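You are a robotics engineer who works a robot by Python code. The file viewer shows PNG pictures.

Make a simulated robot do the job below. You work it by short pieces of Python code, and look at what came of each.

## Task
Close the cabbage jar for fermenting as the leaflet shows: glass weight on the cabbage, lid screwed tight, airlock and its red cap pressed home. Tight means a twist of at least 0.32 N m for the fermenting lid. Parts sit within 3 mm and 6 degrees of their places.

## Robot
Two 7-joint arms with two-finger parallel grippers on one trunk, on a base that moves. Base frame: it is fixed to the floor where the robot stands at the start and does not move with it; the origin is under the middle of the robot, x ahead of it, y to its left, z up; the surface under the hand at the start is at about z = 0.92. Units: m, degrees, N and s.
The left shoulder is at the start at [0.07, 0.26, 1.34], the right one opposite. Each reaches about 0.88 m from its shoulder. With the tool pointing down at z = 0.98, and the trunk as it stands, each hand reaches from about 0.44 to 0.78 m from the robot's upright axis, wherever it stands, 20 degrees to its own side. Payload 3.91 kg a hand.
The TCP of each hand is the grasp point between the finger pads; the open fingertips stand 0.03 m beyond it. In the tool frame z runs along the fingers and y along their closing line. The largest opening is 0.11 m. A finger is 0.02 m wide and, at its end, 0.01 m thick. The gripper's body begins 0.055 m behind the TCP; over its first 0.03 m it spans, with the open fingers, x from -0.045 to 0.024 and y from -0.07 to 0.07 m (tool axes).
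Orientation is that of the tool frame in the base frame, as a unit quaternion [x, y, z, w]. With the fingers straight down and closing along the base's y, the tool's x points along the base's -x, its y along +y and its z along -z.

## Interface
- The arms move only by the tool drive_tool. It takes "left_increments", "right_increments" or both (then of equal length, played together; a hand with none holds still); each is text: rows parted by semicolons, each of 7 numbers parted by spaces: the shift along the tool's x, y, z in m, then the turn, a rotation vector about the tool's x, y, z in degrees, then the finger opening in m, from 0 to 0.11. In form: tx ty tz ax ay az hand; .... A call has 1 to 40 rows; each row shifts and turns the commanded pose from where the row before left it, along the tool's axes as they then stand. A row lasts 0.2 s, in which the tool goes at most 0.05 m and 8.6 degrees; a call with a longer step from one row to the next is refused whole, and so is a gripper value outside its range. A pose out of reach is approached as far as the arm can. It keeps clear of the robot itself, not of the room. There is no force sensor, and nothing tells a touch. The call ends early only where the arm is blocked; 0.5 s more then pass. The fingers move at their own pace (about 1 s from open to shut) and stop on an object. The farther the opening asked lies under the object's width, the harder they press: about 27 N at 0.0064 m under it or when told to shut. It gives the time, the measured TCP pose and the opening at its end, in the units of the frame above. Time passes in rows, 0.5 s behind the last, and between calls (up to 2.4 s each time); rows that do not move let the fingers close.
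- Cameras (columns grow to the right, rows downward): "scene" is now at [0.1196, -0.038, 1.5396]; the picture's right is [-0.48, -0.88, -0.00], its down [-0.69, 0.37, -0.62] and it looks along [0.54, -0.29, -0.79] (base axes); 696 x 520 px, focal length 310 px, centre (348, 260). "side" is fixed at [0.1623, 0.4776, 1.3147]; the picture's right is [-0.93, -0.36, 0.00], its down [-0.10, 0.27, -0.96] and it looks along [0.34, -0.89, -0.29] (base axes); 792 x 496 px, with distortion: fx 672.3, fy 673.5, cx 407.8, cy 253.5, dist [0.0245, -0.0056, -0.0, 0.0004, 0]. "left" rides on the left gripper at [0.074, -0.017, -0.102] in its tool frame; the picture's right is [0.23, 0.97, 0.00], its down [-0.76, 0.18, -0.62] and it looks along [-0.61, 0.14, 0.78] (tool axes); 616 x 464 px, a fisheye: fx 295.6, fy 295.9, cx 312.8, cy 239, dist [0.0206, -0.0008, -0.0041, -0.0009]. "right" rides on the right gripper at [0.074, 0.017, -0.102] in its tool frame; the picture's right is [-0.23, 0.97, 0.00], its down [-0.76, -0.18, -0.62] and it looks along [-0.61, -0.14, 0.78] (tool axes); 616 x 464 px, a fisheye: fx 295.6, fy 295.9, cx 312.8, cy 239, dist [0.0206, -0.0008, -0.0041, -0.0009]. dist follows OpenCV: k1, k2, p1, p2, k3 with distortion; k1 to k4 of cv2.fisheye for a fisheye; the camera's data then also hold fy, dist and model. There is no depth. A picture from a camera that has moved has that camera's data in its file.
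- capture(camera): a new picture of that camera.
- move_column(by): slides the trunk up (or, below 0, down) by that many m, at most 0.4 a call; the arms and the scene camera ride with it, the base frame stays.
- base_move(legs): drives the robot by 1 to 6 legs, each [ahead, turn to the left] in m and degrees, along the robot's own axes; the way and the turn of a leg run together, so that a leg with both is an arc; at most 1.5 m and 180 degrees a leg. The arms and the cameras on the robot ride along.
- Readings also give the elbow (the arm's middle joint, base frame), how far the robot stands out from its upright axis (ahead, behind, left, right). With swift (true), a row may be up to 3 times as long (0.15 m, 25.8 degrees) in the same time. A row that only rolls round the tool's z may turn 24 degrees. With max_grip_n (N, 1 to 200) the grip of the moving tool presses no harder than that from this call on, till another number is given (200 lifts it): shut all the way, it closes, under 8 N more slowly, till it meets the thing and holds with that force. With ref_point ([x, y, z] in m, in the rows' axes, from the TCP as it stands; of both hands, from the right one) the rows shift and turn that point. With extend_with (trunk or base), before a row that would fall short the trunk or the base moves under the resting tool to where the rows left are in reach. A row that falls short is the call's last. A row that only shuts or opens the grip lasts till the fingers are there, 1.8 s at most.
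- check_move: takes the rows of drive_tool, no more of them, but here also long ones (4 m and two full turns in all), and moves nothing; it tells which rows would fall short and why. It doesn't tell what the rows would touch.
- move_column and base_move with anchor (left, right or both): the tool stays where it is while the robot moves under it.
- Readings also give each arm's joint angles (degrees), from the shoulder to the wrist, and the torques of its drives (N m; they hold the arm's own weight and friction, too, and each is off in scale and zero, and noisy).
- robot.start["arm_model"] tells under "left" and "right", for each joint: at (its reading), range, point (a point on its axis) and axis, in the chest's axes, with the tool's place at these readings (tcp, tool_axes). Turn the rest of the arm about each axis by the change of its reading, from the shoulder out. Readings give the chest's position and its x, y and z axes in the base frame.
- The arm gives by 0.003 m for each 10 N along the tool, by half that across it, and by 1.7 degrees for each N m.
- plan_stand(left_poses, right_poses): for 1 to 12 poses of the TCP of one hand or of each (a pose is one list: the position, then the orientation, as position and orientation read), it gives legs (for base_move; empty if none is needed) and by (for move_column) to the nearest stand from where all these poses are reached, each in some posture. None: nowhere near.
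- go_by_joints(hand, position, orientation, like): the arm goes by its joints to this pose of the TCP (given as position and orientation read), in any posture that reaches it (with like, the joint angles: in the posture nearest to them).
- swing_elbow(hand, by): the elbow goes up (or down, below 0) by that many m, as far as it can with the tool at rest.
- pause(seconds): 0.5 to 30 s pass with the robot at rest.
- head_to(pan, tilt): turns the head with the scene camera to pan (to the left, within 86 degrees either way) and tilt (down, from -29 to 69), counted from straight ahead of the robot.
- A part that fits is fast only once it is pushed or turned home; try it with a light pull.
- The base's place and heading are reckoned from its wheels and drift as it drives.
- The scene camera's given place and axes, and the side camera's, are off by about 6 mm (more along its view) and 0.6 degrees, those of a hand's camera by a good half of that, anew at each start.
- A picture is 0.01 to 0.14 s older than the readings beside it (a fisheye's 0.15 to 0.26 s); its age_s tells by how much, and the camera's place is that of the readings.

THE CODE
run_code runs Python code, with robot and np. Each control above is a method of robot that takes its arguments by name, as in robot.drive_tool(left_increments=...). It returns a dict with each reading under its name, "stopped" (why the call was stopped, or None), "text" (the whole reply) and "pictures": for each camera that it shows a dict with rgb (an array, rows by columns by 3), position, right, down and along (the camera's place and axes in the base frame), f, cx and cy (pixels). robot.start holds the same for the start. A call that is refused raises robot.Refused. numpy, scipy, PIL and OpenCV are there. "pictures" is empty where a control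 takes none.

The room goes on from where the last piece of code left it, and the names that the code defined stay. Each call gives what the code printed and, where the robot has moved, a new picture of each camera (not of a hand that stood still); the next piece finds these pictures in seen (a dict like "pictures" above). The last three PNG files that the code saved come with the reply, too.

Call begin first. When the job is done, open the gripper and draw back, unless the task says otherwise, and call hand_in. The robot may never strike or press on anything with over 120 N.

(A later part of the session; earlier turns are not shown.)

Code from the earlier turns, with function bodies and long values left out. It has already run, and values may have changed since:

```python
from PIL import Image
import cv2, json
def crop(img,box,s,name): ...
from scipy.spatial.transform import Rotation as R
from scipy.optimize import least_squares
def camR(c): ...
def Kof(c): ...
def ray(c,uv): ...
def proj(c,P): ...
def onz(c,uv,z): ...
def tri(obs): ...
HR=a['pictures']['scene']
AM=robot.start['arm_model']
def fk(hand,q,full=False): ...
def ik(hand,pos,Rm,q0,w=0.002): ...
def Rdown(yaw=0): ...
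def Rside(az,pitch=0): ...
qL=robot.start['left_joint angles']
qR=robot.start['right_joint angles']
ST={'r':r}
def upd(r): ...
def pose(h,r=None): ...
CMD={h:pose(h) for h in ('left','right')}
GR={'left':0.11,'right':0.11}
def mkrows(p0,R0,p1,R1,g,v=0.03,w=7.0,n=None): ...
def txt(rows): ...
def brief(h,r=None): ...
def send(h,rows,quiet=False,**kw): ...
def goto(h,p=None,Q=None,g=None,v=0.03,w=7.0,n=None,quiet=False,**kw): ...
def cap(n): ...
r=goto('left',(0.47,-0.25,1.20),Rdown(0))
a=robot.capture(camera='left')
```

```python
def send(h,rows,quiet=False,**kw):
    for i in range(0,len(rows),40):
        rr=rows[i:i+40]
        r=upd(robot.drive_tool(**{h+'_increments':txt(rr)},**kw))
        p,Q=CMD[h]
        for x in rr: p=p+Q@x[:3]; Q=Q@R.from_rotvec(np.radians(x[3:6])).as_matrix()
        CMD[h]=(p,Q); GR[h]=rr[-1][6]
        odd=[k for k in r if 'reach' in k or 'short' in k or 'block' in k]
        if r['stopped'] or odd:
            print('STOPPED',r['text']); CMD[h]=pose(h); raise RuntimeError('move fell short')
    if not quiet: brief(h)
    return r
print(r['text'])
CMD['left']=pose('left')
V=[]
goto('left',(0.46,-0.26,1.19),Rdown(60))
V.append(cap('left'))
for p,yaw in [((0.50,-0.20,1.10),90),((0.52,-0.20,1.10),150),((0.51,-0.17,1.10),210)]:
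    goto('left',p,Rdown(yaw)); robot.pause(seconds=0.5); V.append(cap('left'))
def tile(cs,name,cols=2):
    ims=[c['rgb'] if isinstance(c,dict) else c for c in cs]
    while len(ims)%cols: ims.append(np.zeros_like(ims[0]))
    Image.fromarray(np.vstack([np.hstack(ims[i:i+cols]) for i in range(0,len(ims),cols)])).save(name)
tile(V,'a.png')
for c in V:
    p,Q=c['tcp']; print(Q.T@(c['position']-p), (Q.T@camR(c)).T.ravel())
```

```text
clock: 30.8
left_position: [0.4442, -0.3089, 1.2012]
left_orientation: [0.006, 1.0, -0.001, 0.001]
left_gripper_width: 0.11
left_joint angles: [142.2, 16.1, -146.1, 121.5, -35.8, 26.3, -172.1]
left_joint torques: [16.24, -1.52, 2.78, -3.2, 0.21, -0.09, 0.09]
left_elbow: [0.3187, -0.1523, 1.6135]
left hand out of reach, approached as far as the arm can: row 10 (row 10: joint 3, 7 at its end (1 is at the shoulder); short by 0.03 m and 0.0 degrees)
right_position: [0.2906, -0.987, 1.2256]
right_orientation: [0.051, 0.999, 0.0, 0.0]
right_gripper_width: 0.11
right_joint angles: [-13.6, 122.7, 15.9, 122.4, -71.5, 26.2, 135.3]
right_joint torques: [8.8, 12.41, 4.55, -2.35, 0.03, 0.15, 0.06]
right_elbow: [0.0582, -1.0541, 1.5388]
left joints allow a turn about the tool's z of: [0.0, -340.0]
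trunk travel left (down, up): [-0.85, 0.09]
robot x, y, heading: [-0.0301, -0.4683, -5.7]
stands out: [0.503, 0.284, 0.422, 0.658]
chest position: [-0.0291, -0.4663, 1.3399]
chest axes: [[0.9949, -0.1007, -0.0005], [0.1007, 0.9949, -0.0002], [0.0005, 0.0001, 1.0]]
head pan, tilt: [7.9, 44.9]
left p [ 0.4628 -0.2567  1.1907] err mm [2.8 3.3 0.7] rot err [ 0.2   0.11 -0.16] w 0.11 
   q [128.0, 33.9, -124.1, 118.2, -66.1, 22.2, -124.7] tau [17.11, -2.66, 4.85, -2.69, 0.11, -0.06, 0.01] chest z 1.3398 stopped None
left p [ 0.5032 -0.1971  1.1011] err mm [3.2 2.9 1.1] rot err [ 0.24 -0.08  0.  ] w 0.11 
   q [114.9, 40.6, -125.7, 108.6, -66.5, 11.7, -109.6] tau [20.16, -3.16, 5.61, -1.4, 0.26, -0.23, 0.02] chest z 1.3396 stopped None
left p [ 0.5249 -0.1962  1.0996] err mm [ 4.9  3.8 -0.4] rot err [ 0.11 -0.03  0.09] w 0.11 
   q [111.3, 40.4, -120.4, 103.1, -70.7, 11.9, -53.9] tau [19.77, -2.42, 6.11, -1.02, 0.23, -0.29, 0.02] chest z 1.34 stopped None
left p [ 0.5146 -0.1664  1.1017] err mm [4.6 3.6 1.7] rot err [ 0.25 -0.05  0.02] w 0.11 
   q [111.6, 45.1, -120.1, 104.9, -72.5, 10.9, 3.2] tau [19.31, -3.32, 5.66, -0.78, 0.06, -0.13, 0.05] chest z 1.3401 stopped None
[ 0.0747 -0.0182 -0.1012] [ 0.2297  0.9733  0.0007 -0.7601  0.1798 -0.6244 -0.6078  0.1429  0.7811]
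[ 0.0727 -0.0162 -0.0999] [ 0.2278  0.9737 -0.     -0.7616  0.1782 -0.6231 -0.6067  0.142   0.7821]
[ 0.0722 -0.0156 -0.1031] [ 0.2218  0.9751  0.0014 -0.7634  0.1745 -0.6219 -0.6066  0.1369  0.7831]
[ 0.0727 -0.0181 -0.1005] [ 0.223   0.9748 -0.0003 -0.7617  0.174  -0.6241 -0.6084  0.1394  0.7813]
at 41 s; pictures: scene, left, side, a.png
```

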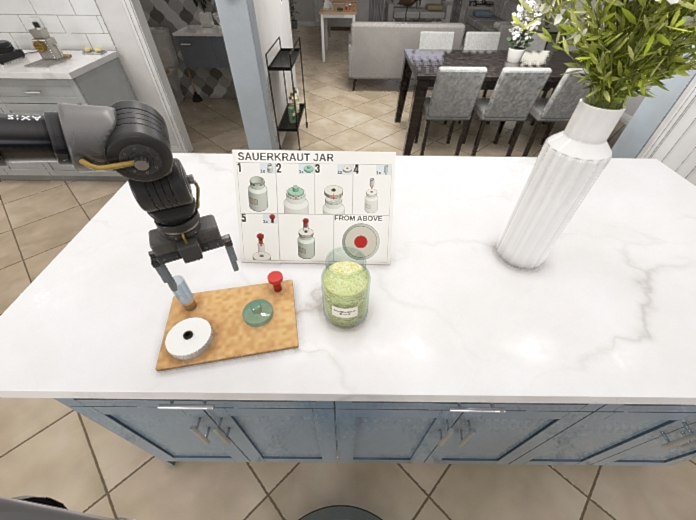

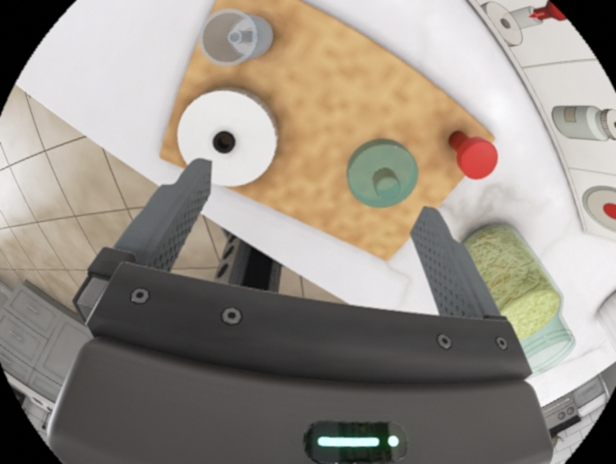

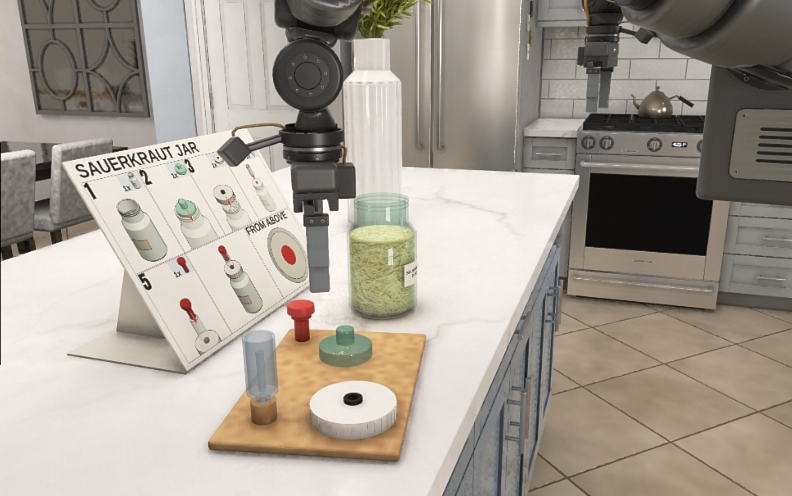

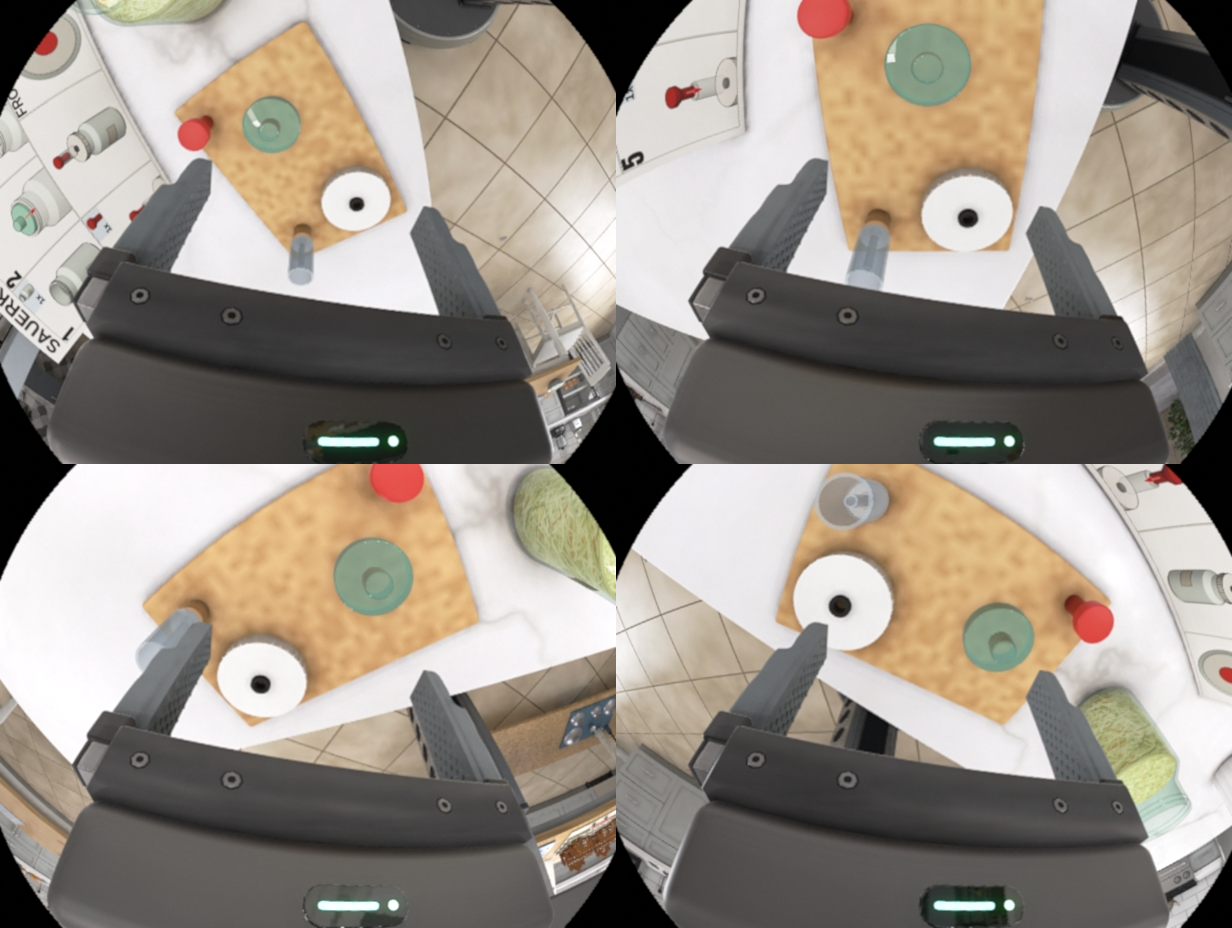

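```python
for p,yaw in [((0.50,-0.17,1.10),270),((0.50,-0.22,1.12),320),((0.50,-0.26,1.19),270),((0.54,-0.42,1.19),270),((0.555,-0.45,1.19),180),((0.555,-0.45,1.19),90),((0.52,-0.43,1.19),30)]:
    goto('left',p,Rdown(yaw),quiet=True); V.append(cap('left'))
tile(V[4:8],'a.png');tile(V[8:],'b.png')
for c in V:
    p,Q=c['cmd']; 
    print((c['position']-p-Q@[0.074,-0.017,-0.102])*1000,(c['tcp'][0]-p)*1000, (Q.T@camR(c)).T.ravel())
brief('left')
```

```text
[ 3.4776  1.7859 -0.3   ] [2.8 3.3 0.7] [ 0.2271  0.9739 -0.0022 -0.7594  0.1756 -0.6265 -0.6098  0.144   0.7794]
[ 2.3  3.8 -1.3] [3.2 2.9 1.1] [ 0.2278  0.9737  0.0023 -0.7589  0.179  -0.6261 -0.6101  0.1408  0.7797]
[2.6141 3.3776 0.7   ] [ 4.9  3.8 -0.4] [ 0.2234  0.9747  0.0034 -0.7628  0.177  -0.6219 -0.6068  0.1364  0.7831]
[2.8141 3.4776 0.5   ] [4.6 3.6 1.7] [ 0.2233  0.9748  0.0023 -0.7635  0.1764 -0.6213 -0.606   0.1369  0.7836]
[3.2 1.8 0.4] [4.3 3.3 0.9] [ 0.2306  0.973   0.0026 -0.7629  0.1825 -0.6202 -0.604   0.1411  0.7844]
[4.3147 1.2565 1.3   ] [4.2 1.4 0.3] [ 0.2292  0.9734 -0.0038 -0.7652  0.1778 -0.6187 -0.6016  0.1447  0.7856]
[3.5 1.4 1.3] [4.1 2.8 1.1] [ 0.2282  0.9736 -0.0047 -0.7646  0.1762 -0.6199 -0.6027  0.1451  0.7846]
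[1.6 1.6 0.2] [ 2.2  2.7 -0.4] [ 0.2303  0.9731 -0.0051 -0.764   0.1775 -0.6204 -0.6028  0.1467  0.7843]
[3.7 3.2 0.5] [2.8 3.2 0.3] [ 0.2247  0.9744  0.009  -0.7633  0.1817 -0.62   -0.6057  0.1324  0.7846]
[ 2.9  1.5 -1.6] [ 3.2  2.9 -0.4] [ 0.2288  0.9735  0.0048 -0.7566  0.1809 -0.6283 -0.6125  0.1401  0.7779]
[ 2.5859  1.9224 -0.1   ] [3.1 2.4 0.8] [ 0.2262  0.9741 -0.003  -0.7589  0.1743 -0.6274 -0.6106  0.1442  0.7787]
left p [ 0.5231 -0.4276  1.1908] err mm [3.1 2.4 0.8] rot err [ 0.28 -0.16 -0.2 ] w 0.11 
   q [126.7, 4.5, -131.5, 93.7, -50.2, 34.1, -146.6] tau [20.77, 3.28, 3.89, -3.84, 0.23, -0.22, -0.04] chest z 1.3399 stopped None
at 57 s; pictures: scene, left, side, a.png, b.png
```

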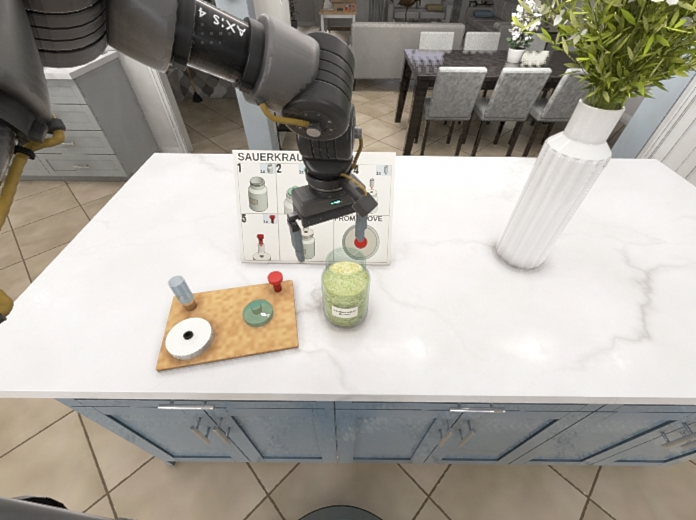

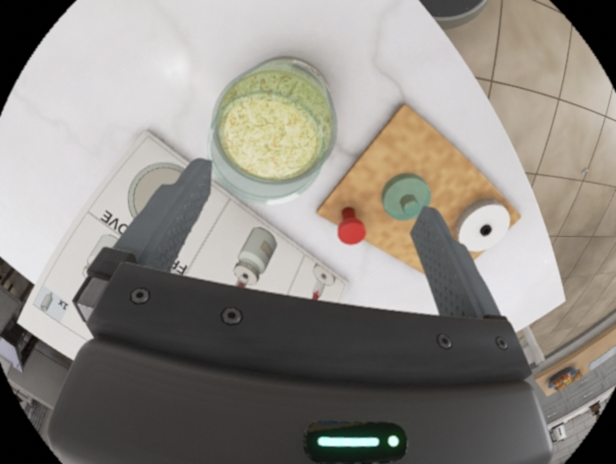

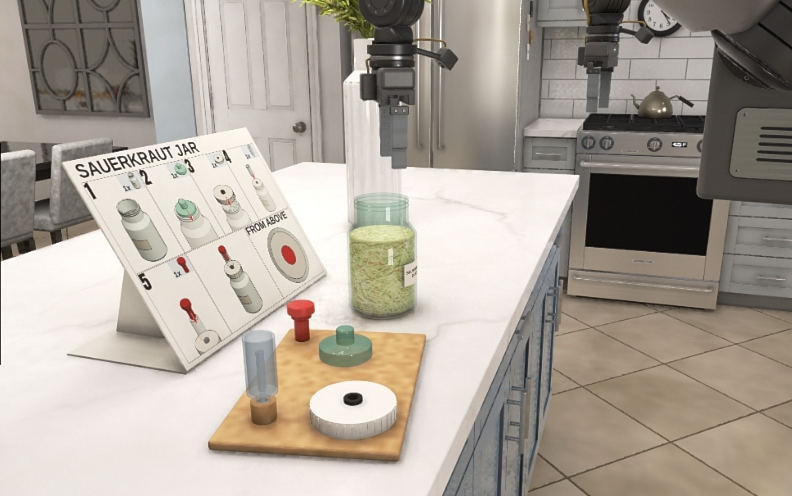

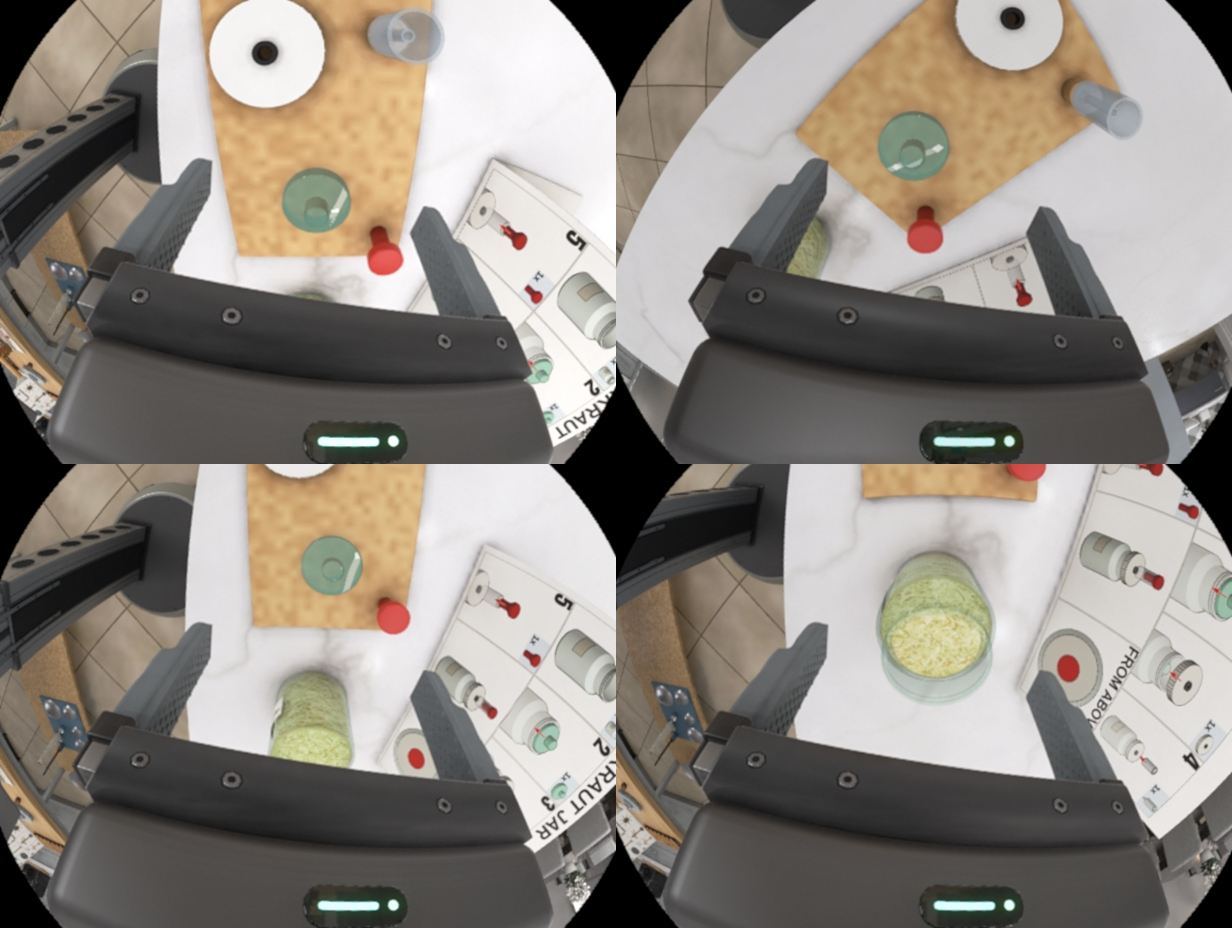

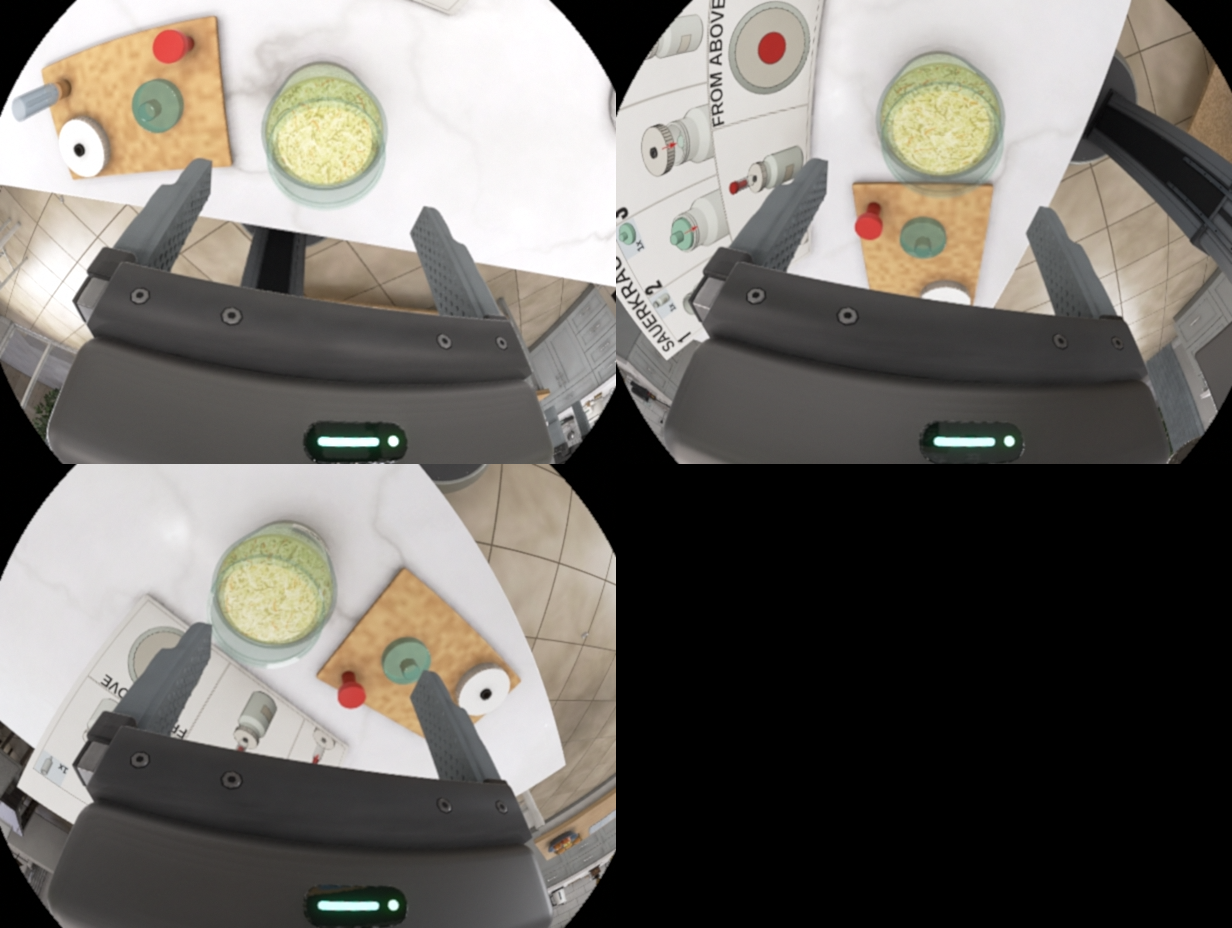

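```python
from scipy.ndimage import map_coordinates, gaussian_filter
# constant offset between my tracked command and the readings
dR=R.from_matrix(np.array([c['tcp'][1]@c['cmd'][1].T for c in V])).mean(); print(np.degrees(dR.as_rotvec()))
dRm=dR.as_matrix(); dt=np.mean([c['tcp'][0]-dRm@c['cmd'][0] for c in V],0)
for c in V: c['cmd']=(dRm@c['cmd'][0]+dt,dRm@c['cmd'][1])
CMD['left']=(dRm@CMD['left'][0]+dt,dRm@CMD['left'][1])
print(np.std([c['tcp'][0]-c['cmd'][0] for c in V],0))
M0={'left':(np.mean([c['cmd'][1].T@(c['position']-c['cmd'][0]) for c in V],0),R.from_matrix(np.array([c['cmd'][1].T@camR(c) for c in V])).mean().as_matrix())}
print(M0)
def mkcam(c,p,Q,M):
    d=dict(c); d['position']=p+Q@M[0]; Rc=Q@M[1]; d['right'],d['down'],d['along']=Rc.T; return d
def cyl_sil(c,cyl,n=90):
    x,y,z0,z1,rad=cyl; a=np.linspace(0,2*np.pi,n,endpoint=False)
    u=np.c_[np.cos(a),np.sin(a)]; v=np.array([x,y])-c['position'][:2]; out=[];nr=[]
    far=(u@v+rad>0)
    zt=np.where(far,z1,z0)
    P3=np.c_[x+rad*u[:,0],y+rad*u[:,1],zt]; P4=np.c_[x+(rad+.0005)*u[:,0],y+(rad+.0005)*u[:,1],zt]
    P5=np.c_[x+rad*np.cos(a+.01),y+rad*np.sin(a+.01),zt]
    uv=proj(c,P3); t=proj(c,P5)-uv; nn=np.c_[t[:,1],-t[:,0]]; nn/=np.linalg.norm(nn,axis=1)[:,None]
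    nn*=np.sign(np.sum(nn*(proj(c,P4)-uv),1))[:,None]
    return uv,nn,far
def cyl_res(c,cyl,uv):
    x,y,z0,z1,rad=cyl; a=onz(c,uv,z0)[:,:2]-[x,y]; b=onz(c,uv,z1)[:,:2]-[x,y]; d=b-a
    t=np.clip(-np.sum(a*d,1)/np.maximum(np.sum(d*d,1),1e-14),0,1)
    dist=np.linalg.norm(a+t[:,None]*d,axis=1)-rad
    return dist/np.linalg.norm(np.array([x,y,z1])-c['position'])*c['f']
def edges(img,uv,nn,rng=4,thr=6):
    s=np.arange(-rng,rng+.01,0.25); P=uv[:,None,:]+s[None,:,None]*nn[:,None,:]
    g=lambda Q_: map_coordinates(img,[Q_[...,1],Q_[...,0]],order=1,mode='nearest')
    G=g(P-0.75*nn[:,None,:])-g(P+0.75*nn[:,None,:])
    k=G.argmax(1); m=G.max(1); ok=(m>thr)&(k>0)&(k<len(s)-1)
    W=np.clip(G-0.6*m[:,None],0,None)*(np.abs(s[None]-s[k][:,None])<1.6); so=(W*s).sum(1)/np.maximum(W.sum(1),1e-9)
    ok&=(uv[:,0]>4)&(uv[:,0]<img.shape[1]-5)&(uv[:,1]>4)&(uv[:,1]<img.shape[0]-5)
    return (uv+so[:,None]*nn),ok
gm=np.zeros((464,616),np.uint8)
cv2.fillPoly(gm,[np.array([(0,464),(0,330),(70,290),(90,245),(108,243),(155,182),(172,178),(190,154),(216,155),(215,200),(182,268),(300,290),(430,305),(408,235),(420,202),(440,204),(458,236),(470,242),(505,312),(535,350),(616,380),(616,464)])],1)
def free(uv): 
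    i=np.clip(uv.round().astype(int),0,[615,463]); return gm[i[:,1],i[:,0]]==0
cams=[mkcam(c,*c['cmd'],M0['left']) for c in V]
print('grommet',tri([(cams[0],(357,204)),(cams[1],(351,217)),(cams[2],(260,220)),(cams[3],(224,142)),(cams[4],(265,53)),(cams[5],(396,19)),(cams[8],(79,150)),(cams[10],(486,230))]))
print('red',tri([(cams[0],(193,134)),(cams[1],(208,16)),(cams[2],(397,17)),(cams[3],(477,159)),(cams[4],(385,259)),(cams[5],(309,236)),(cams[8],(170,47)),(cams[10],(351,232))]))
print('knob',tri([(cams[0],(269,131)),(cams[1],(310,68)),(cams[2],(378,121)),(cams[3],(387,187)),(cams[4],(317,216)),(cams[5],(297,158)),(cams[8],(151,112))]))
crop(cap('side')['rgb'],(230,285,420,450),6,'a.png')
crop(V[4]['rgb'],(200,0,460,280),4,'b.png')
```

```text
[ 0.3086 -0.0446 -0.0008]
[0.0008 0.0006 0.0006]
{'left': (array([ 0.0736, -0.0173, -0.1016]), array([[ 0.2272, -0.7617, -0.6067],
       [ 0.9738,  0.1779,  0.1414],
       [ 0.0003, -0.623 ,  0.7822]]))}
grommet (array([ 0.4509, -0.1141,  0.9572]), [array([-4.2,  0.1]), array([-5.5,  0. ]), array([-3.2, -1.5]), array([-2. ,  0.2]), array([-2.7,  2.9]), array([-2.2,  4. ]), array([-3.8,  2.1]), array([ 4. , -6.8])])
red (array([ 0.6031, -0.277 ,  0.9775]), [array([-2. , -0.9]), array([-5.5, -3.1]), array([-5.8, -6.2]), array([-3. , -2.3]), array([-3.8,  0.3]), array([-5. ,  0.7]), array([-4.3,  0.4]), array([ 2.7, -1.9])])
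knob (array([ 0.522, -0.248,  0.966]), [array([-3.1, -2.3]), array([-4.9, -3.1]), array([-3. , -3.6]), array([-2.6, -1.4]), array([-4.9, -0.2]), array([-5.9, -1.6]), array([-5.9,  0.6])])
at 57 s; pictures: a.png, b.png
```

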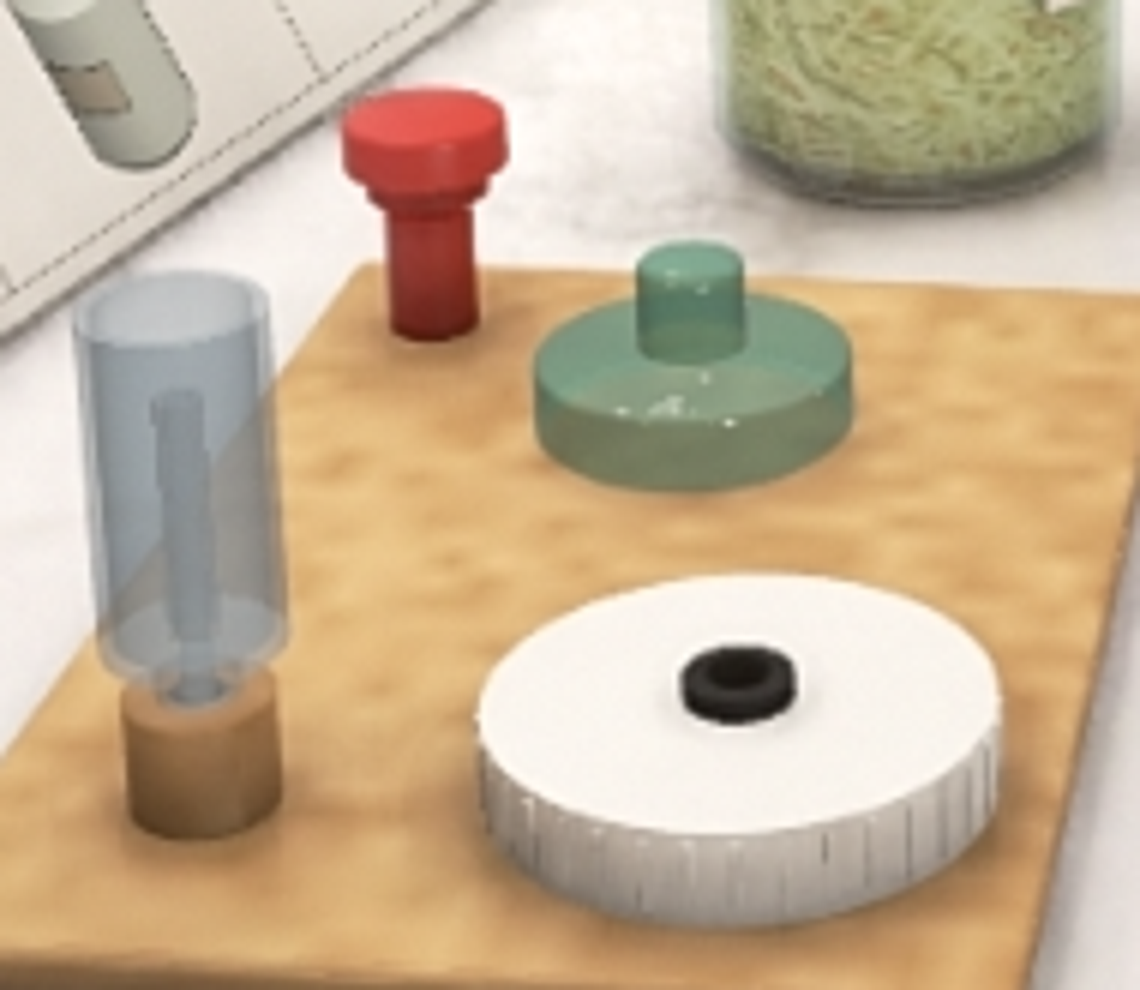

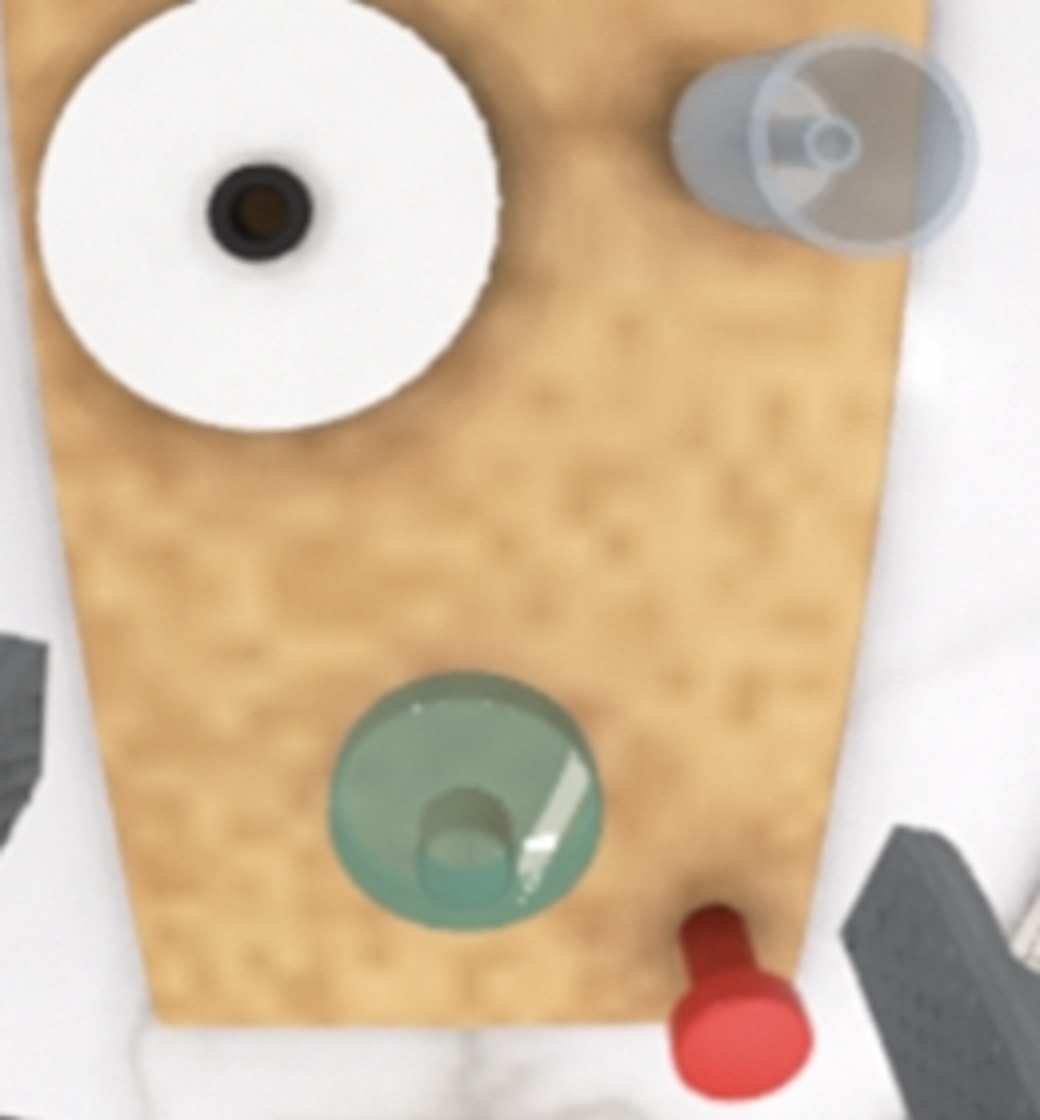

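```python
pobs={'grom':{0:(357,204),1:(351,217),2:(260,220),3:(224,142),4:(265,53),5:(396,19),8:(79,150),10:(486,230)},
'red':{0:(193,134),1:(208,16),2:(397,17),3:(477,159),4:(385,259),5:(309,236),6:(393,154),8:(170,47),9:(253,227),10:(351,232)},
'knob':{0:(269,131),1:(310,68),2:(378,121),3:(387,187),4:(317,216),5:(297,158),6:(332,105),8:(151,112)}}
def mount(x,M): return (M[0]+x[:3],M[1]@R.from_rotvec(x[3:6]).as_matrix())
def f(x):
    M=mount(x,M0['left']); cs=[mkcam(c,*c['cmd'],M) for c in V]; o=[x[:3]/0.003,x[3:6]/0.006]
    for j,k in enumerate(pobs):
        for i,uv in pobs[k].items(): o.append(proj(cs[i],x[6+3*j:9+3*j])-uv)
    return np.concatenate(o)
s=least_squares(f,np.r_[np.zeros(6),0.451,-0.114,0.957,0.603,-0.277,0.978,0.522,-0.248,0.966],loss='soft_l1',x_scale=0.001)
print(s.x[:3]*1000,np.degrees(s.x[3:6]),s.x[6:].reshape(-1,3)); print(s.fun[6:].reshape(-1,2).round(1).T)
xm=s.x
```

```text
[ 1.9735 -7.0162 -0.    ] [ 0.0229  0.637  -0.2507] [[ 0.4458 -0.1103  0.9451]
 [ 0.6049 -0.277   0.9741]
 [ 0.5226 -0.2478  0.961 ]]
[[ 0.3 -0.3  0.3 -0.5  0.1  0.8  0.2  3.2  0.6  0.6 -0.9 -1.2 -0.9 -1.4  3.2  0.8 -0.3  2.6  0.   0.5 -0.1 -0.3 -0.9 -1.   2.5 -1.8]
 [-0.6  0.4 -0.7  0.   0.1  3.2  2.  -9.   0.5 -0.5 -1.8  0.1  1.2  2.6 -2.5 -0.3  0.2 -0.2 -0.7  0.9 -0.9 -0.6 -0.1  0.2  1.2  0.1]]
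at 57 s; pictures: none, as the robot has not moved
```

```python
sift=cv2.SIFT_create(contrastThreshold=0.012)
vm=np.zeros((464,616),np.uint8); cv2.circle(vm,(313,239),318,1,-1); mask=((gm==0)&(vm==1)).astype(np.uint8); mask=cv2.erode(mask,np.ones((9,9),np.uint8))
def feats(c,mask):
    g=cv2.cvtColor(c['rgb'],cv2.COLOR_RGB2GRAY); g=cv2.resize(g,None,fx=2,fy=2,interpolation=cv2.INTER_CUBIC)
    k,d=sift.detectAndCompute(g,cv2.resize(mask,None,fx=2,fy=2,interpolation=cv2.INTER_NEAREST))
    uv=(np.array([x.pt for x in k])-0.25+0.5)/2-0.5
    d=np.sqrt(d/np.maximum(d.sum(1,keepdims=True),1e-9)); return uv,d.astype(np.float32)
F=[feats(c,mask) for c in V]; print([len(x[0]) for x in F])
def epi(c1,c2,u1,u2):
    d1=ray(c1,u1);d2=ray(c2,u2);b=c2['position']-c1['position']
    n1=np.cross(b,d1);n2=np.cross(b,d2); e=np.sum(n1*d2,1)/np.sqrt(np.sum(n1**2,1)+np.sum(n2**2,1))
    return e*c1['f']
def matchall(cs,F,tol=6):
    out={}
    for i in range(len(cs)):
        for j in range(i+1,len(cs)):
            m=cv2.BFMatcher().knnMatch(F[i][1],F[j][1],k=2); m=[a for a,b in m if a.distance<0.75*b.distance]
            if len(m)<3: continue
            a=np.array([x.queryIdx for x in m]);b=np.array([x.trainIdx for x in m])
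            e=epi(cs[i],cs[j],F[i][0][a],F[j][0][b]); ok=np.abs(e)<tol
            if ok.sum()>=3: out[i,j]=(a[ok],b[ok],e[ok])
    return out
M1=mount(xm,M0['left']); cams=[mkcam(c,*c['cmd'],M1) for c in V]
MT=matchall(cams,F,10)
for k,v in MT.items(): print(k,len(v[0]),np.median(v[2]).round(1),np.median(np.abs(v[2])).round(1),end=' | ')
ims=[]
for i in (5,8,10,6):
    im=V[i]['rgb'].copy()
    for p in xm[6:].reshape(-1,3): cv2.drawMarker(im,tuple(int(round(t)) for t in proj(cams[i],p)),(0,0,255),cv2.MARKER_CROSS,9)
    ims.append(im)
tile(ims,'a.png')
```

```text
[1490, 939, 964, 1072, 971, 573, 1460, 1774, 1398, 2041, 1409]
(0, 1) 95 -0.3 0.4 | (0, 2) 54 0.1 0.5 | (0, 3) 55 -0.1 0.3 | (0, 4) 71 -1.0 1.4 | (0, 5) 87 1.2 1.3 | (0, 6) 152 -1.5 2.4 | (0, 7) 81 3.5 3.6 | (0, 8) 80 0.4 1.3 | (0, 9) 107 -0.7 0.9 | (0, 10) 109 2.0 2.9 | (1, 2) 68 0.3 0.5 | (1, 3) 87 -1.5 1.5 | (1, 4) 78 -1.3 1.3 | (1, 5) 76 -0.8 0.8 | (1, 6) 96 -1.4 1.5 | (1, 7) 10 2.6 2.6 | (1, 8) 54 1.8 1.9 | (1, 9) 82 0.1 0.5 | (1, 10) 39 0.8 1.4 | (2, 3) 86 -0.6 0.6 | (2, 4) 89 -1.4 1.4 | (2, 5) 51 -1.1 1.1 | (2, 6) 93 -2.0 2.1 | (2, 7) 47 -1.5 1.5 | (2, 8) 69 0.6 0.7 | (2, 9) 21 0.3 1.1 | (2, 10) 29 -1.7 1.7 | (3, 4) 97 -0.6 0.6 | (3, 5) 64 -2.2 2.2 | (3, 6) 75 -0.6 1.4 | (3, 7) 16 -2.3 2.4 | (3, 8) 50 0.4 0.7 | (3, 9) 40 -1.0 3.0 | (3, 10) 19 0.5 1.4 | (4, 5) 92 -1.6 1.7 | (4, 6) 238 -3.4 3.4 | (4, 7) 49 -1.3 1.3 | (4, 8) 40 0.7 0.9 | (4, 9) 26 0.4 0.8 | (4, 10) 22 2.1 2.3 | (5, 6) 94 -2.1 2.3 | (5, 7) 5 1.3 1.3 | (5, 8) 42 2.0 2.0 | (5, 9) 18 1.7 2.1 | (5, 10) 48 1.8 3.0 | (6, 7) 121 1.9 2.0 | (6, 8) 44 1.2 1.3 | (6, 9) 91 -1.3 1.7 | (6, 10) 49 2.2 2.2 | (7, 8) 85 -0.7 0.8 | (7, 9) 169 -2.5 2.6 | (7, 10) 88 -1.6 1.7 | (8, 9) 162 -0.1 0.3 | (8, 10) 143 0.2 0.8 | (9, 10) 146 2.3 2.5 |
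at 57 s; pictures: a.png
```

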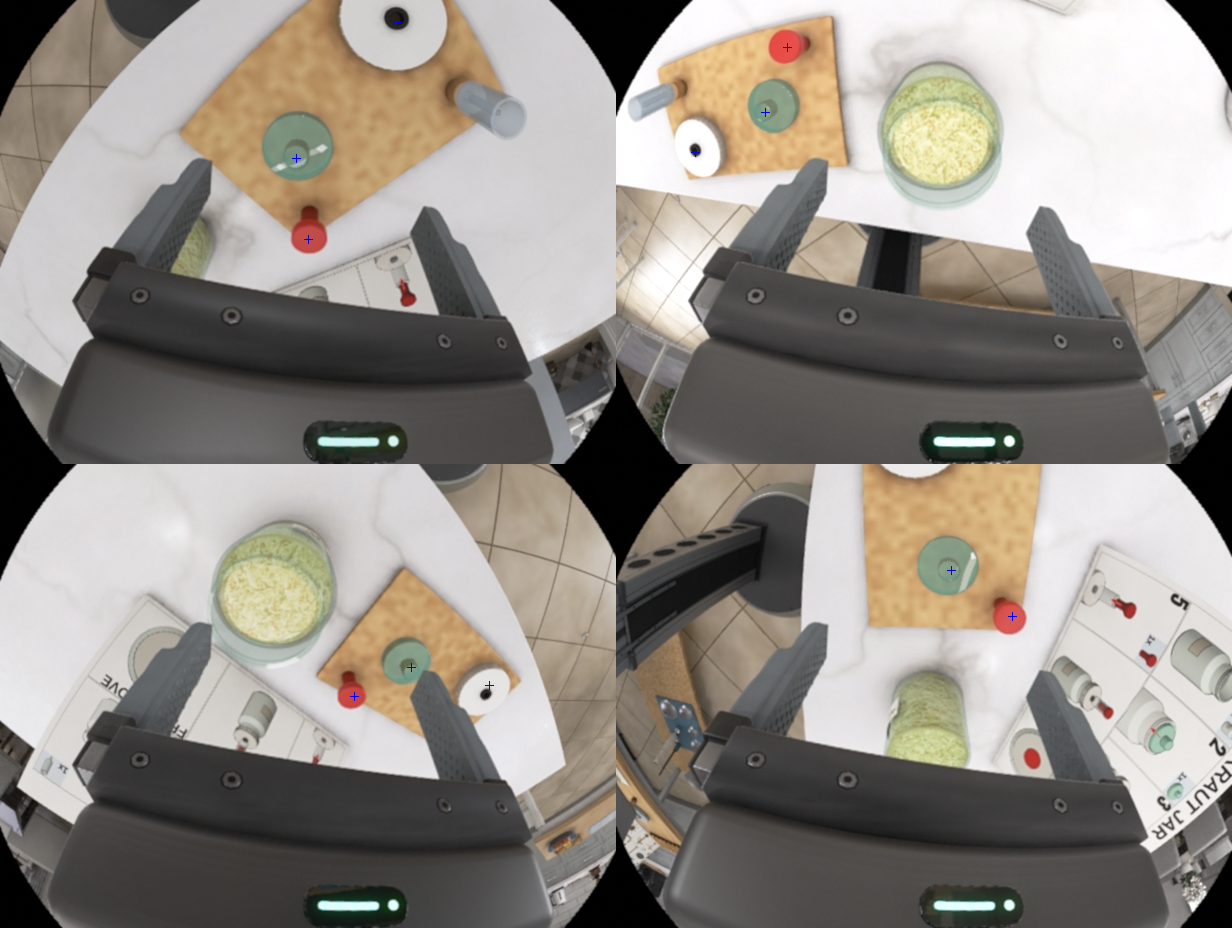

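```python
from scipy.sparse import lil_matrix
def tracks_of(MT):
    par={}
    def find(a):
        while par.setdefault(a,a)!=a: par[a]=par[par[a]]; a=par[a]
        return a
    for (i,j),(a,b,e) in MT.items():
        for x,y in zip(a,b): par[find((i,x))]=find((j,y))
    T={}
    for k in list(par): T.setdefault(find(k),[]).append(k)
    return [sorted(t) for t in T.values() if len(set(i for i,_ in t))==len(t)]
def projX(X,c,dk=np.zeros(4)):
    r=np.hypot(X[:,0],X[:,1]); th=np.arctan2(r,X[:,2]); k=c['dist']
    td=th*(1+(k[0]+dk[3])*th**2+k[1]*th**4+k[2]*th**6+k[3]*th**8); s=td/np.maximum(r,1e-12)
    return np.c_[X[:,0]*s*(c['f']+dk[0])+c['cx']+dk[1],X[:,1]*s*(c['fy']+dk[0])+c['cy']+dk[2]]
def BA(Vs,F,MT,Mb,cams,sp=0.001,sr=0.15,intr=1e-3,minlen=3,iters=30,tol=8):
    TR=[t for t in tracks_of(MT) if len(t)>=minlen]; pts=[];oi=[];op=[];ou=[]
    for t in TR:
        p,e=tri([(cams[i],F[i][0][a]) for i,a in t])
        if np.abs(e).max()>tol or not(-0.1<p[2]<1.3): continue
        for i,a in t: oi.append(i);op.append(len(pts));ou.append(F[i][0][a])
        pts.append(p)
    pts=np.array(pts);oi=np.array(oi);op=np.array(op);ou=np.array(ou);n=len(Vs)
    P0=np.array([c['cmd'][0] for c in Vs]);Q0=np.array([c['cmd'][1] for c in Vs])
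    def res(y,pts):
        M=mount(y,Mb);d=y[10:].reshape(n,6);Q=R.from_rotvec(d[:,3:]).as_matrix()@Q0;C=P0+d[:,:3]+Q@M[0];Rc=Q@M[1]
        X=np.einsum('ni,nij->nj',pts[op]-C[oi],Rc[oi]); return projX(X,Vs[0],y[6:10])-ou
    ny=10+6*n; y=np.zeros(ny)
    sig=np.r_[[0.004]*3,[0.008]*3,np.array([2,2,2,0.01])*intr,np.tile([sp]*3+[np.radians(sr)]*3,n)]
    for it in range(iters):
        e=res(y,pts); en=np.linalg.norm(e,axis=1); sc=max(0.4,3*0.6**it); w=1/(1+(en/sc)**2)/0.4**2
        Jy=np.stack([(res(y+1e-6*np.eye(ny)[k],pts)-e)/1e-6 for k in range(ny)],-1)
        Jp=np.stack([(res(y,pts+1e-6*np.eye(3)[k])-e)/1e-6 for k in range(3)],-1)
        A=np.einsum('nai,naj->ij',Jy*w[:,None,None],Jy,optimize=True)+np.diag(1/sig**2); a=np.einsum('n,nai,na->i',w,Jy,e)+y/sig**2
        C=np.zeros((len(pts),3,3));B=np.zeros((len(pts),ny,3));b=np.zeros((len(pts),3))
        np.add.at(C,op,np.einsum('n,nai,naj->nij',w,Jp,Jp));np.add.at(B,op,np.einsum('n,nai,naj->nij',w,Jy,Jp));np.add.at(b,op,np.einsum('n,nai,na->ni',w,Jp,e))
        Ci=np.linalg.inv(C+np.eye(3)*1.0);BC=B@Ci
        Sx=A-np.einsum('pik,pjk->ij',BC,B,optimize=True); dy=-np.linalg.solve(Sx,a-np.einsum('pik,pk->i',BC,b))
        y=y+dy; pts=pts-np.einsum('pij,pj->pi',Ci,b+np.einsum('pik,i->pk',B,dy))
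    e=res(y,pts); sd=np.sqrt(np.diag(np.linalg.inv(Sx)))
    print('pts',len(pts),'obs',len(oi),'med err',np.median(np.linalg.norm(e,axis=1)).round(3))
    print('mount',y[:3]*1000,np.degrees(y[3:6]),'sd',sd[:3]*1000,np.degrees(sd[3:6]),'intr',y[6:10])
    d=y[10:].reshape(n,6); print(np.c_[d[:,:3]*1000,np.degrees(d[:,3:])].round(2))
    return y,pts,(oi,op,ou,e)
y,pts,ob=BA(V,F,MT,M0['left'],cams,iters=15)
y2,pts2,ob2=BA(V,F,MT,M0['left'],cams,intr=1,iters=15)
```

```text
pts 430 obs 1747 med err 0.188
mount [ 0.6872 -3.0725 -0.1309] [-0.2796  0.1504 -0.7644] sd [0.4419 0.4236 3.9844] [0.055  0.1045 0.1257] intr [ 0. -0. -0. -0.]
[[-1.89 -1.03  0.25  0.11  0.06 -0.52]
 [ 0.33  0.18 -0.83  0.05 -0.05 -0.51]
 [ 0.27 -0.33 -0.5   0.07  0.08 -0.66]
 [-0.08 -0.    0.37 -0.09  0.13 -0.5 ]
 [-0.09 -0.71  0.67 -0.03  0.17 -0.57]
 [ 1.04 -0.54 -0.45  0.1   0.07 -1.15]
 [ 1.38  2.6  -2.8   0.03 -0.15  1.71]
 [-1.63 -0.79  0.05  0.01 -0.2  -0.45]
 [-0.53  0.88  0.89  0.12 -0.07 -0.16]
 [-0.71 -0.37  0.59  0.09 -0.08  0.53]
 [ 1.91  0.11  1.75 -0.19  0.13  2.35]]
pts 430 obs 1747 med err 0.187
mount [ 1.1314 -3.3714 -0.095 ] [-0.3196 -0.0488 -0.8141] sd [0.4652 0.4333 3.9844] [0.1168 0.1444 0.1272] intr [ 1.2202 -1.2799  0.3489 -0.0017]
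[[-1.84 -1.14  0.17  0.11  0.03 -0.52]
 [ 0.38  0.19 -0.88  0.03 -0.03 -0.49]
 [ 0.13 -0.13 -0.54 -0.02  0.06 -0.6 ]
 [-0.08 -0.11  0.28 -0.11  0.15 -0.5 ]
 [-0.08 -0.66  0.76 -0.08  0.17 -0.58]
 [ 1.03 -0.63 -0.36  0.11  0.07 -1.14]
 [ 1.37  2.6  -2.59  0.04 -0.14  1.72]
 [-1.55 -0.73 -0.11  0.05 -0.17 -0.48]
 [-0.45  0.85  0.93  0.19 -0.08 -0.17]
 [-0.7  -0.4   0.58  0.14 -0.08  0.49]
 [ 1.78  0.17  1.78 -0.17  0.11  2.33]]
at 57 s; pictures: none, as the robot has not moved
```

```python
upd(robot.pause(seconds=1.0)); c=cap('left'); print([v['age_s'] for v in V],c['age_s'])
Fc=feats(c,mask); m=cv2.BFMatcher().knnMatch(F[10][1],Fc[1],k=2); m=[a for a,b in m if a.distance<0.6*b.distance]
d=np.array([Fc[0][x.trainIdx]-F[10][0][x.queryIdx] for x in m]); print(len(d),np.median(d,0),np.median(np.abs(d),0)); brief('left')
```

```text
[0.232, 0.238, 0.233, 0.227, 0.229, 0.225, 0.238, 0.234, 0.211, 0.238, 0.234] 0.232
433 [-0.922   2.8212] [3.7582 4.2398]
left p [ 0.5236 -0.4276  1.1905] err mm [ 0.1 -0.3  0.7] rot err [0.05 0.02 0.13] w 0.11 
   q [126.7, 4.5, -131.5, 93.6, -50.2, 34.2, -146.5] tau [21.02, 2.2, 3.69, -4.19, 0.15, -0.02, -0.04] chest z 1.3399 stopped None
at 58 s; pictures: scene, side
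```

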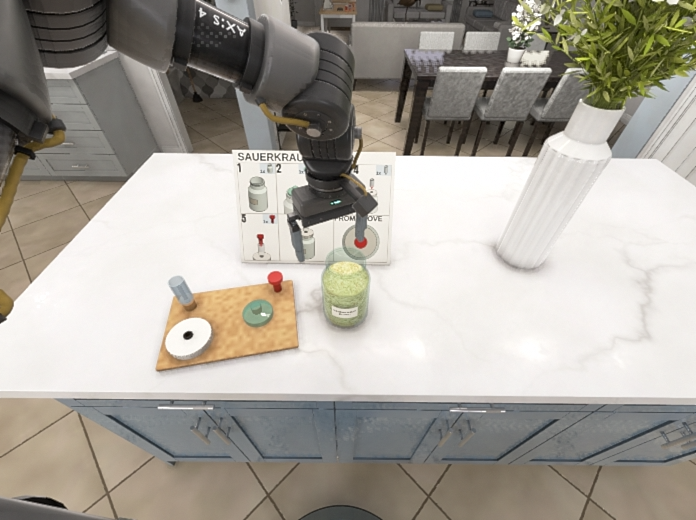

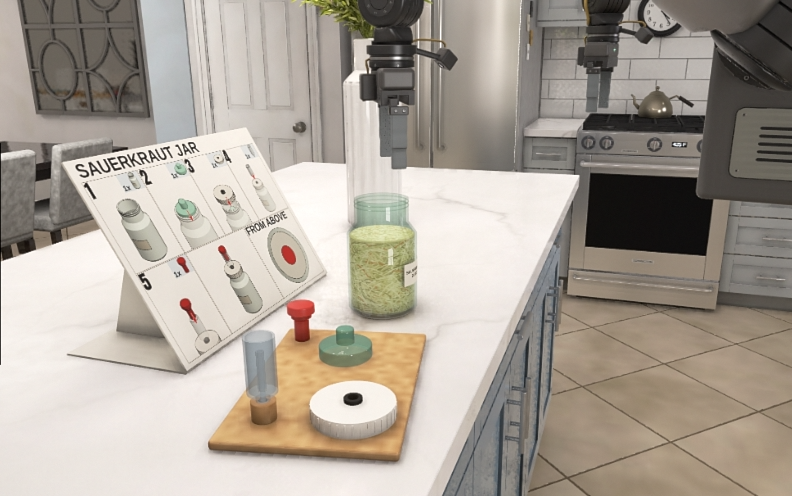

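```python
def look(h='left',t=0.7):
    upd(robot.pause(seconds=t)); return cap(h)
W=[V[1],V[2],V[3],c]
def tilt(Q,ax,a): return Q@R.from_euler(ax,a,degrees=True).as_matrix()
for p,Q in [((0.555,-0.45,1.16),Rdown(90)),((0.555,-0.45,1.16),Rdown(180)),((0.555,-0.45,1.16),Rdown(270)),((0.555,-0.45,1.16),Rdown(350)),((0.53,-0.36,1.18),tilt(Rdown(270),'y',22)),((0.50,-0.27,1.18),Rdown(270)),((0.50,-0.17,1.10),Rdown(270)),((0.50,-0.22,1.11),Rdown(330)),((0.50,-0.22,1.11),tilt(Rdown(270),'x',20)),((0.50,-0.22,1.11),tilt(Rdown(180),'y',20)),((0.50,-0.22,1.11),Rdown(90))]:
    goto('left',p,Q,quiet=True); W.append(look())
FW=[feats(c,mask) for c in W]
M1=mount(y,M0['left']); cams=[mkcam(c,*c['cmd'],M1) for c in W]
MT=matchall(cams,FW,5)
y,pts,ob=BA(W,FW,MT,M0['left'],cams,iters=12)
print(np.array([np.r_[(c['tcp'][0]-c['cmd'][0])*1000,np.degrees(R.from_matrix(c['tcp'][1]@c['cmd'][1].T).as_rotvec())] for c in W]).round(2))
tile(W[4:8],'a.png')
```

```text
pts 641 obs 2830 med err 0.195
mount [ 0.7963 -2.3252  1.6911] [-0.2721 -0.2    -0.2854] sd [0.3585 0.3382 1.6286] [0.0434 0.0796 0.1014] intr [-0. -0.  0. -0.]
[[ 0.52  0.27 -1.47 -0.06 -0.1  -0.08]
 [ 0.22 -0.18 -1.26 -0.04 -0.02 -0.25]
 [ 0.09 -0.14 -0.08 -0.05  0.06 -0.12]
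 [ 0.09  0.85 -0.14  0.02 -0.13  0.02]
 [-1.09  0.68  0.13  0.02  0.19  0.04]
 [ 0.91  0.82  0.48 -0.07  0.16  0.17]
 [-0.26 -0.64  0.99 -0.02  0.08  0.05]
 [-0.75 -0.37  0.06  0.13  0.02 -0.1 ]
 [ 0.73 -0.68  0.84  0.02  0.09  0.15]
 [-0.48  0.11 -0.09  0.12  0.01 -0.03]
 [ 0.54  1.37 -0.47  0.09  0.02 -0.01]
 [-0.63 -0.42 -0.05 -0.04 -0.17  0.08]
 [-0.36 -1.44  0.46 -0.03  0.08  0.02]
 [ 0.41 -0.39 -0.04  0.05 -0.27 -0.05]
 [ 0.06  0.15  0.65  0.09  0.01  0.19]]
[[-0.42 -0.31  0.09 -0.07 -0.04  0.  ]
 [ 1.28  0.59 -1.43 -0.2   0.01  0.09]
 [ 0.98  0.39  0.52 -0.06 -0.01  0.02]
 [ 0.05 -0.33  0.71  0.05  0.02  0.13]
 [-1.    0.7   0.5  -0.    0.16  0.16]
 [ 0.4  -0.1   1.2  -0.11  0.23  0.11]
 [ 0.5  -1.9   0.3   0.08  0.08  0.  ]
 [-0.1   0.1   1.3   0.13  0.22 -0.1 ]
 [ 0.9   0.2   1.    0.02  0.13  0.19]
 [-0.3   0.    0.3   0.16 -0.   -0.16]
 [-0.5   0.8   0.6   0.16 -0.   -0.16]
 [-0.9  -0.5  -0.   -0.    0.    0.2 ]
 [-0.8  -2.6   0.1  -0.    0.2   0.  ]
 [ 0.6  -1.5   0.7  -0.   -0.28  0.  ]
 [ 0.5  -0.8   1.1   0.08  0.08  0.32]]
at 95 s; pictures: scene, left, side, a.png
```

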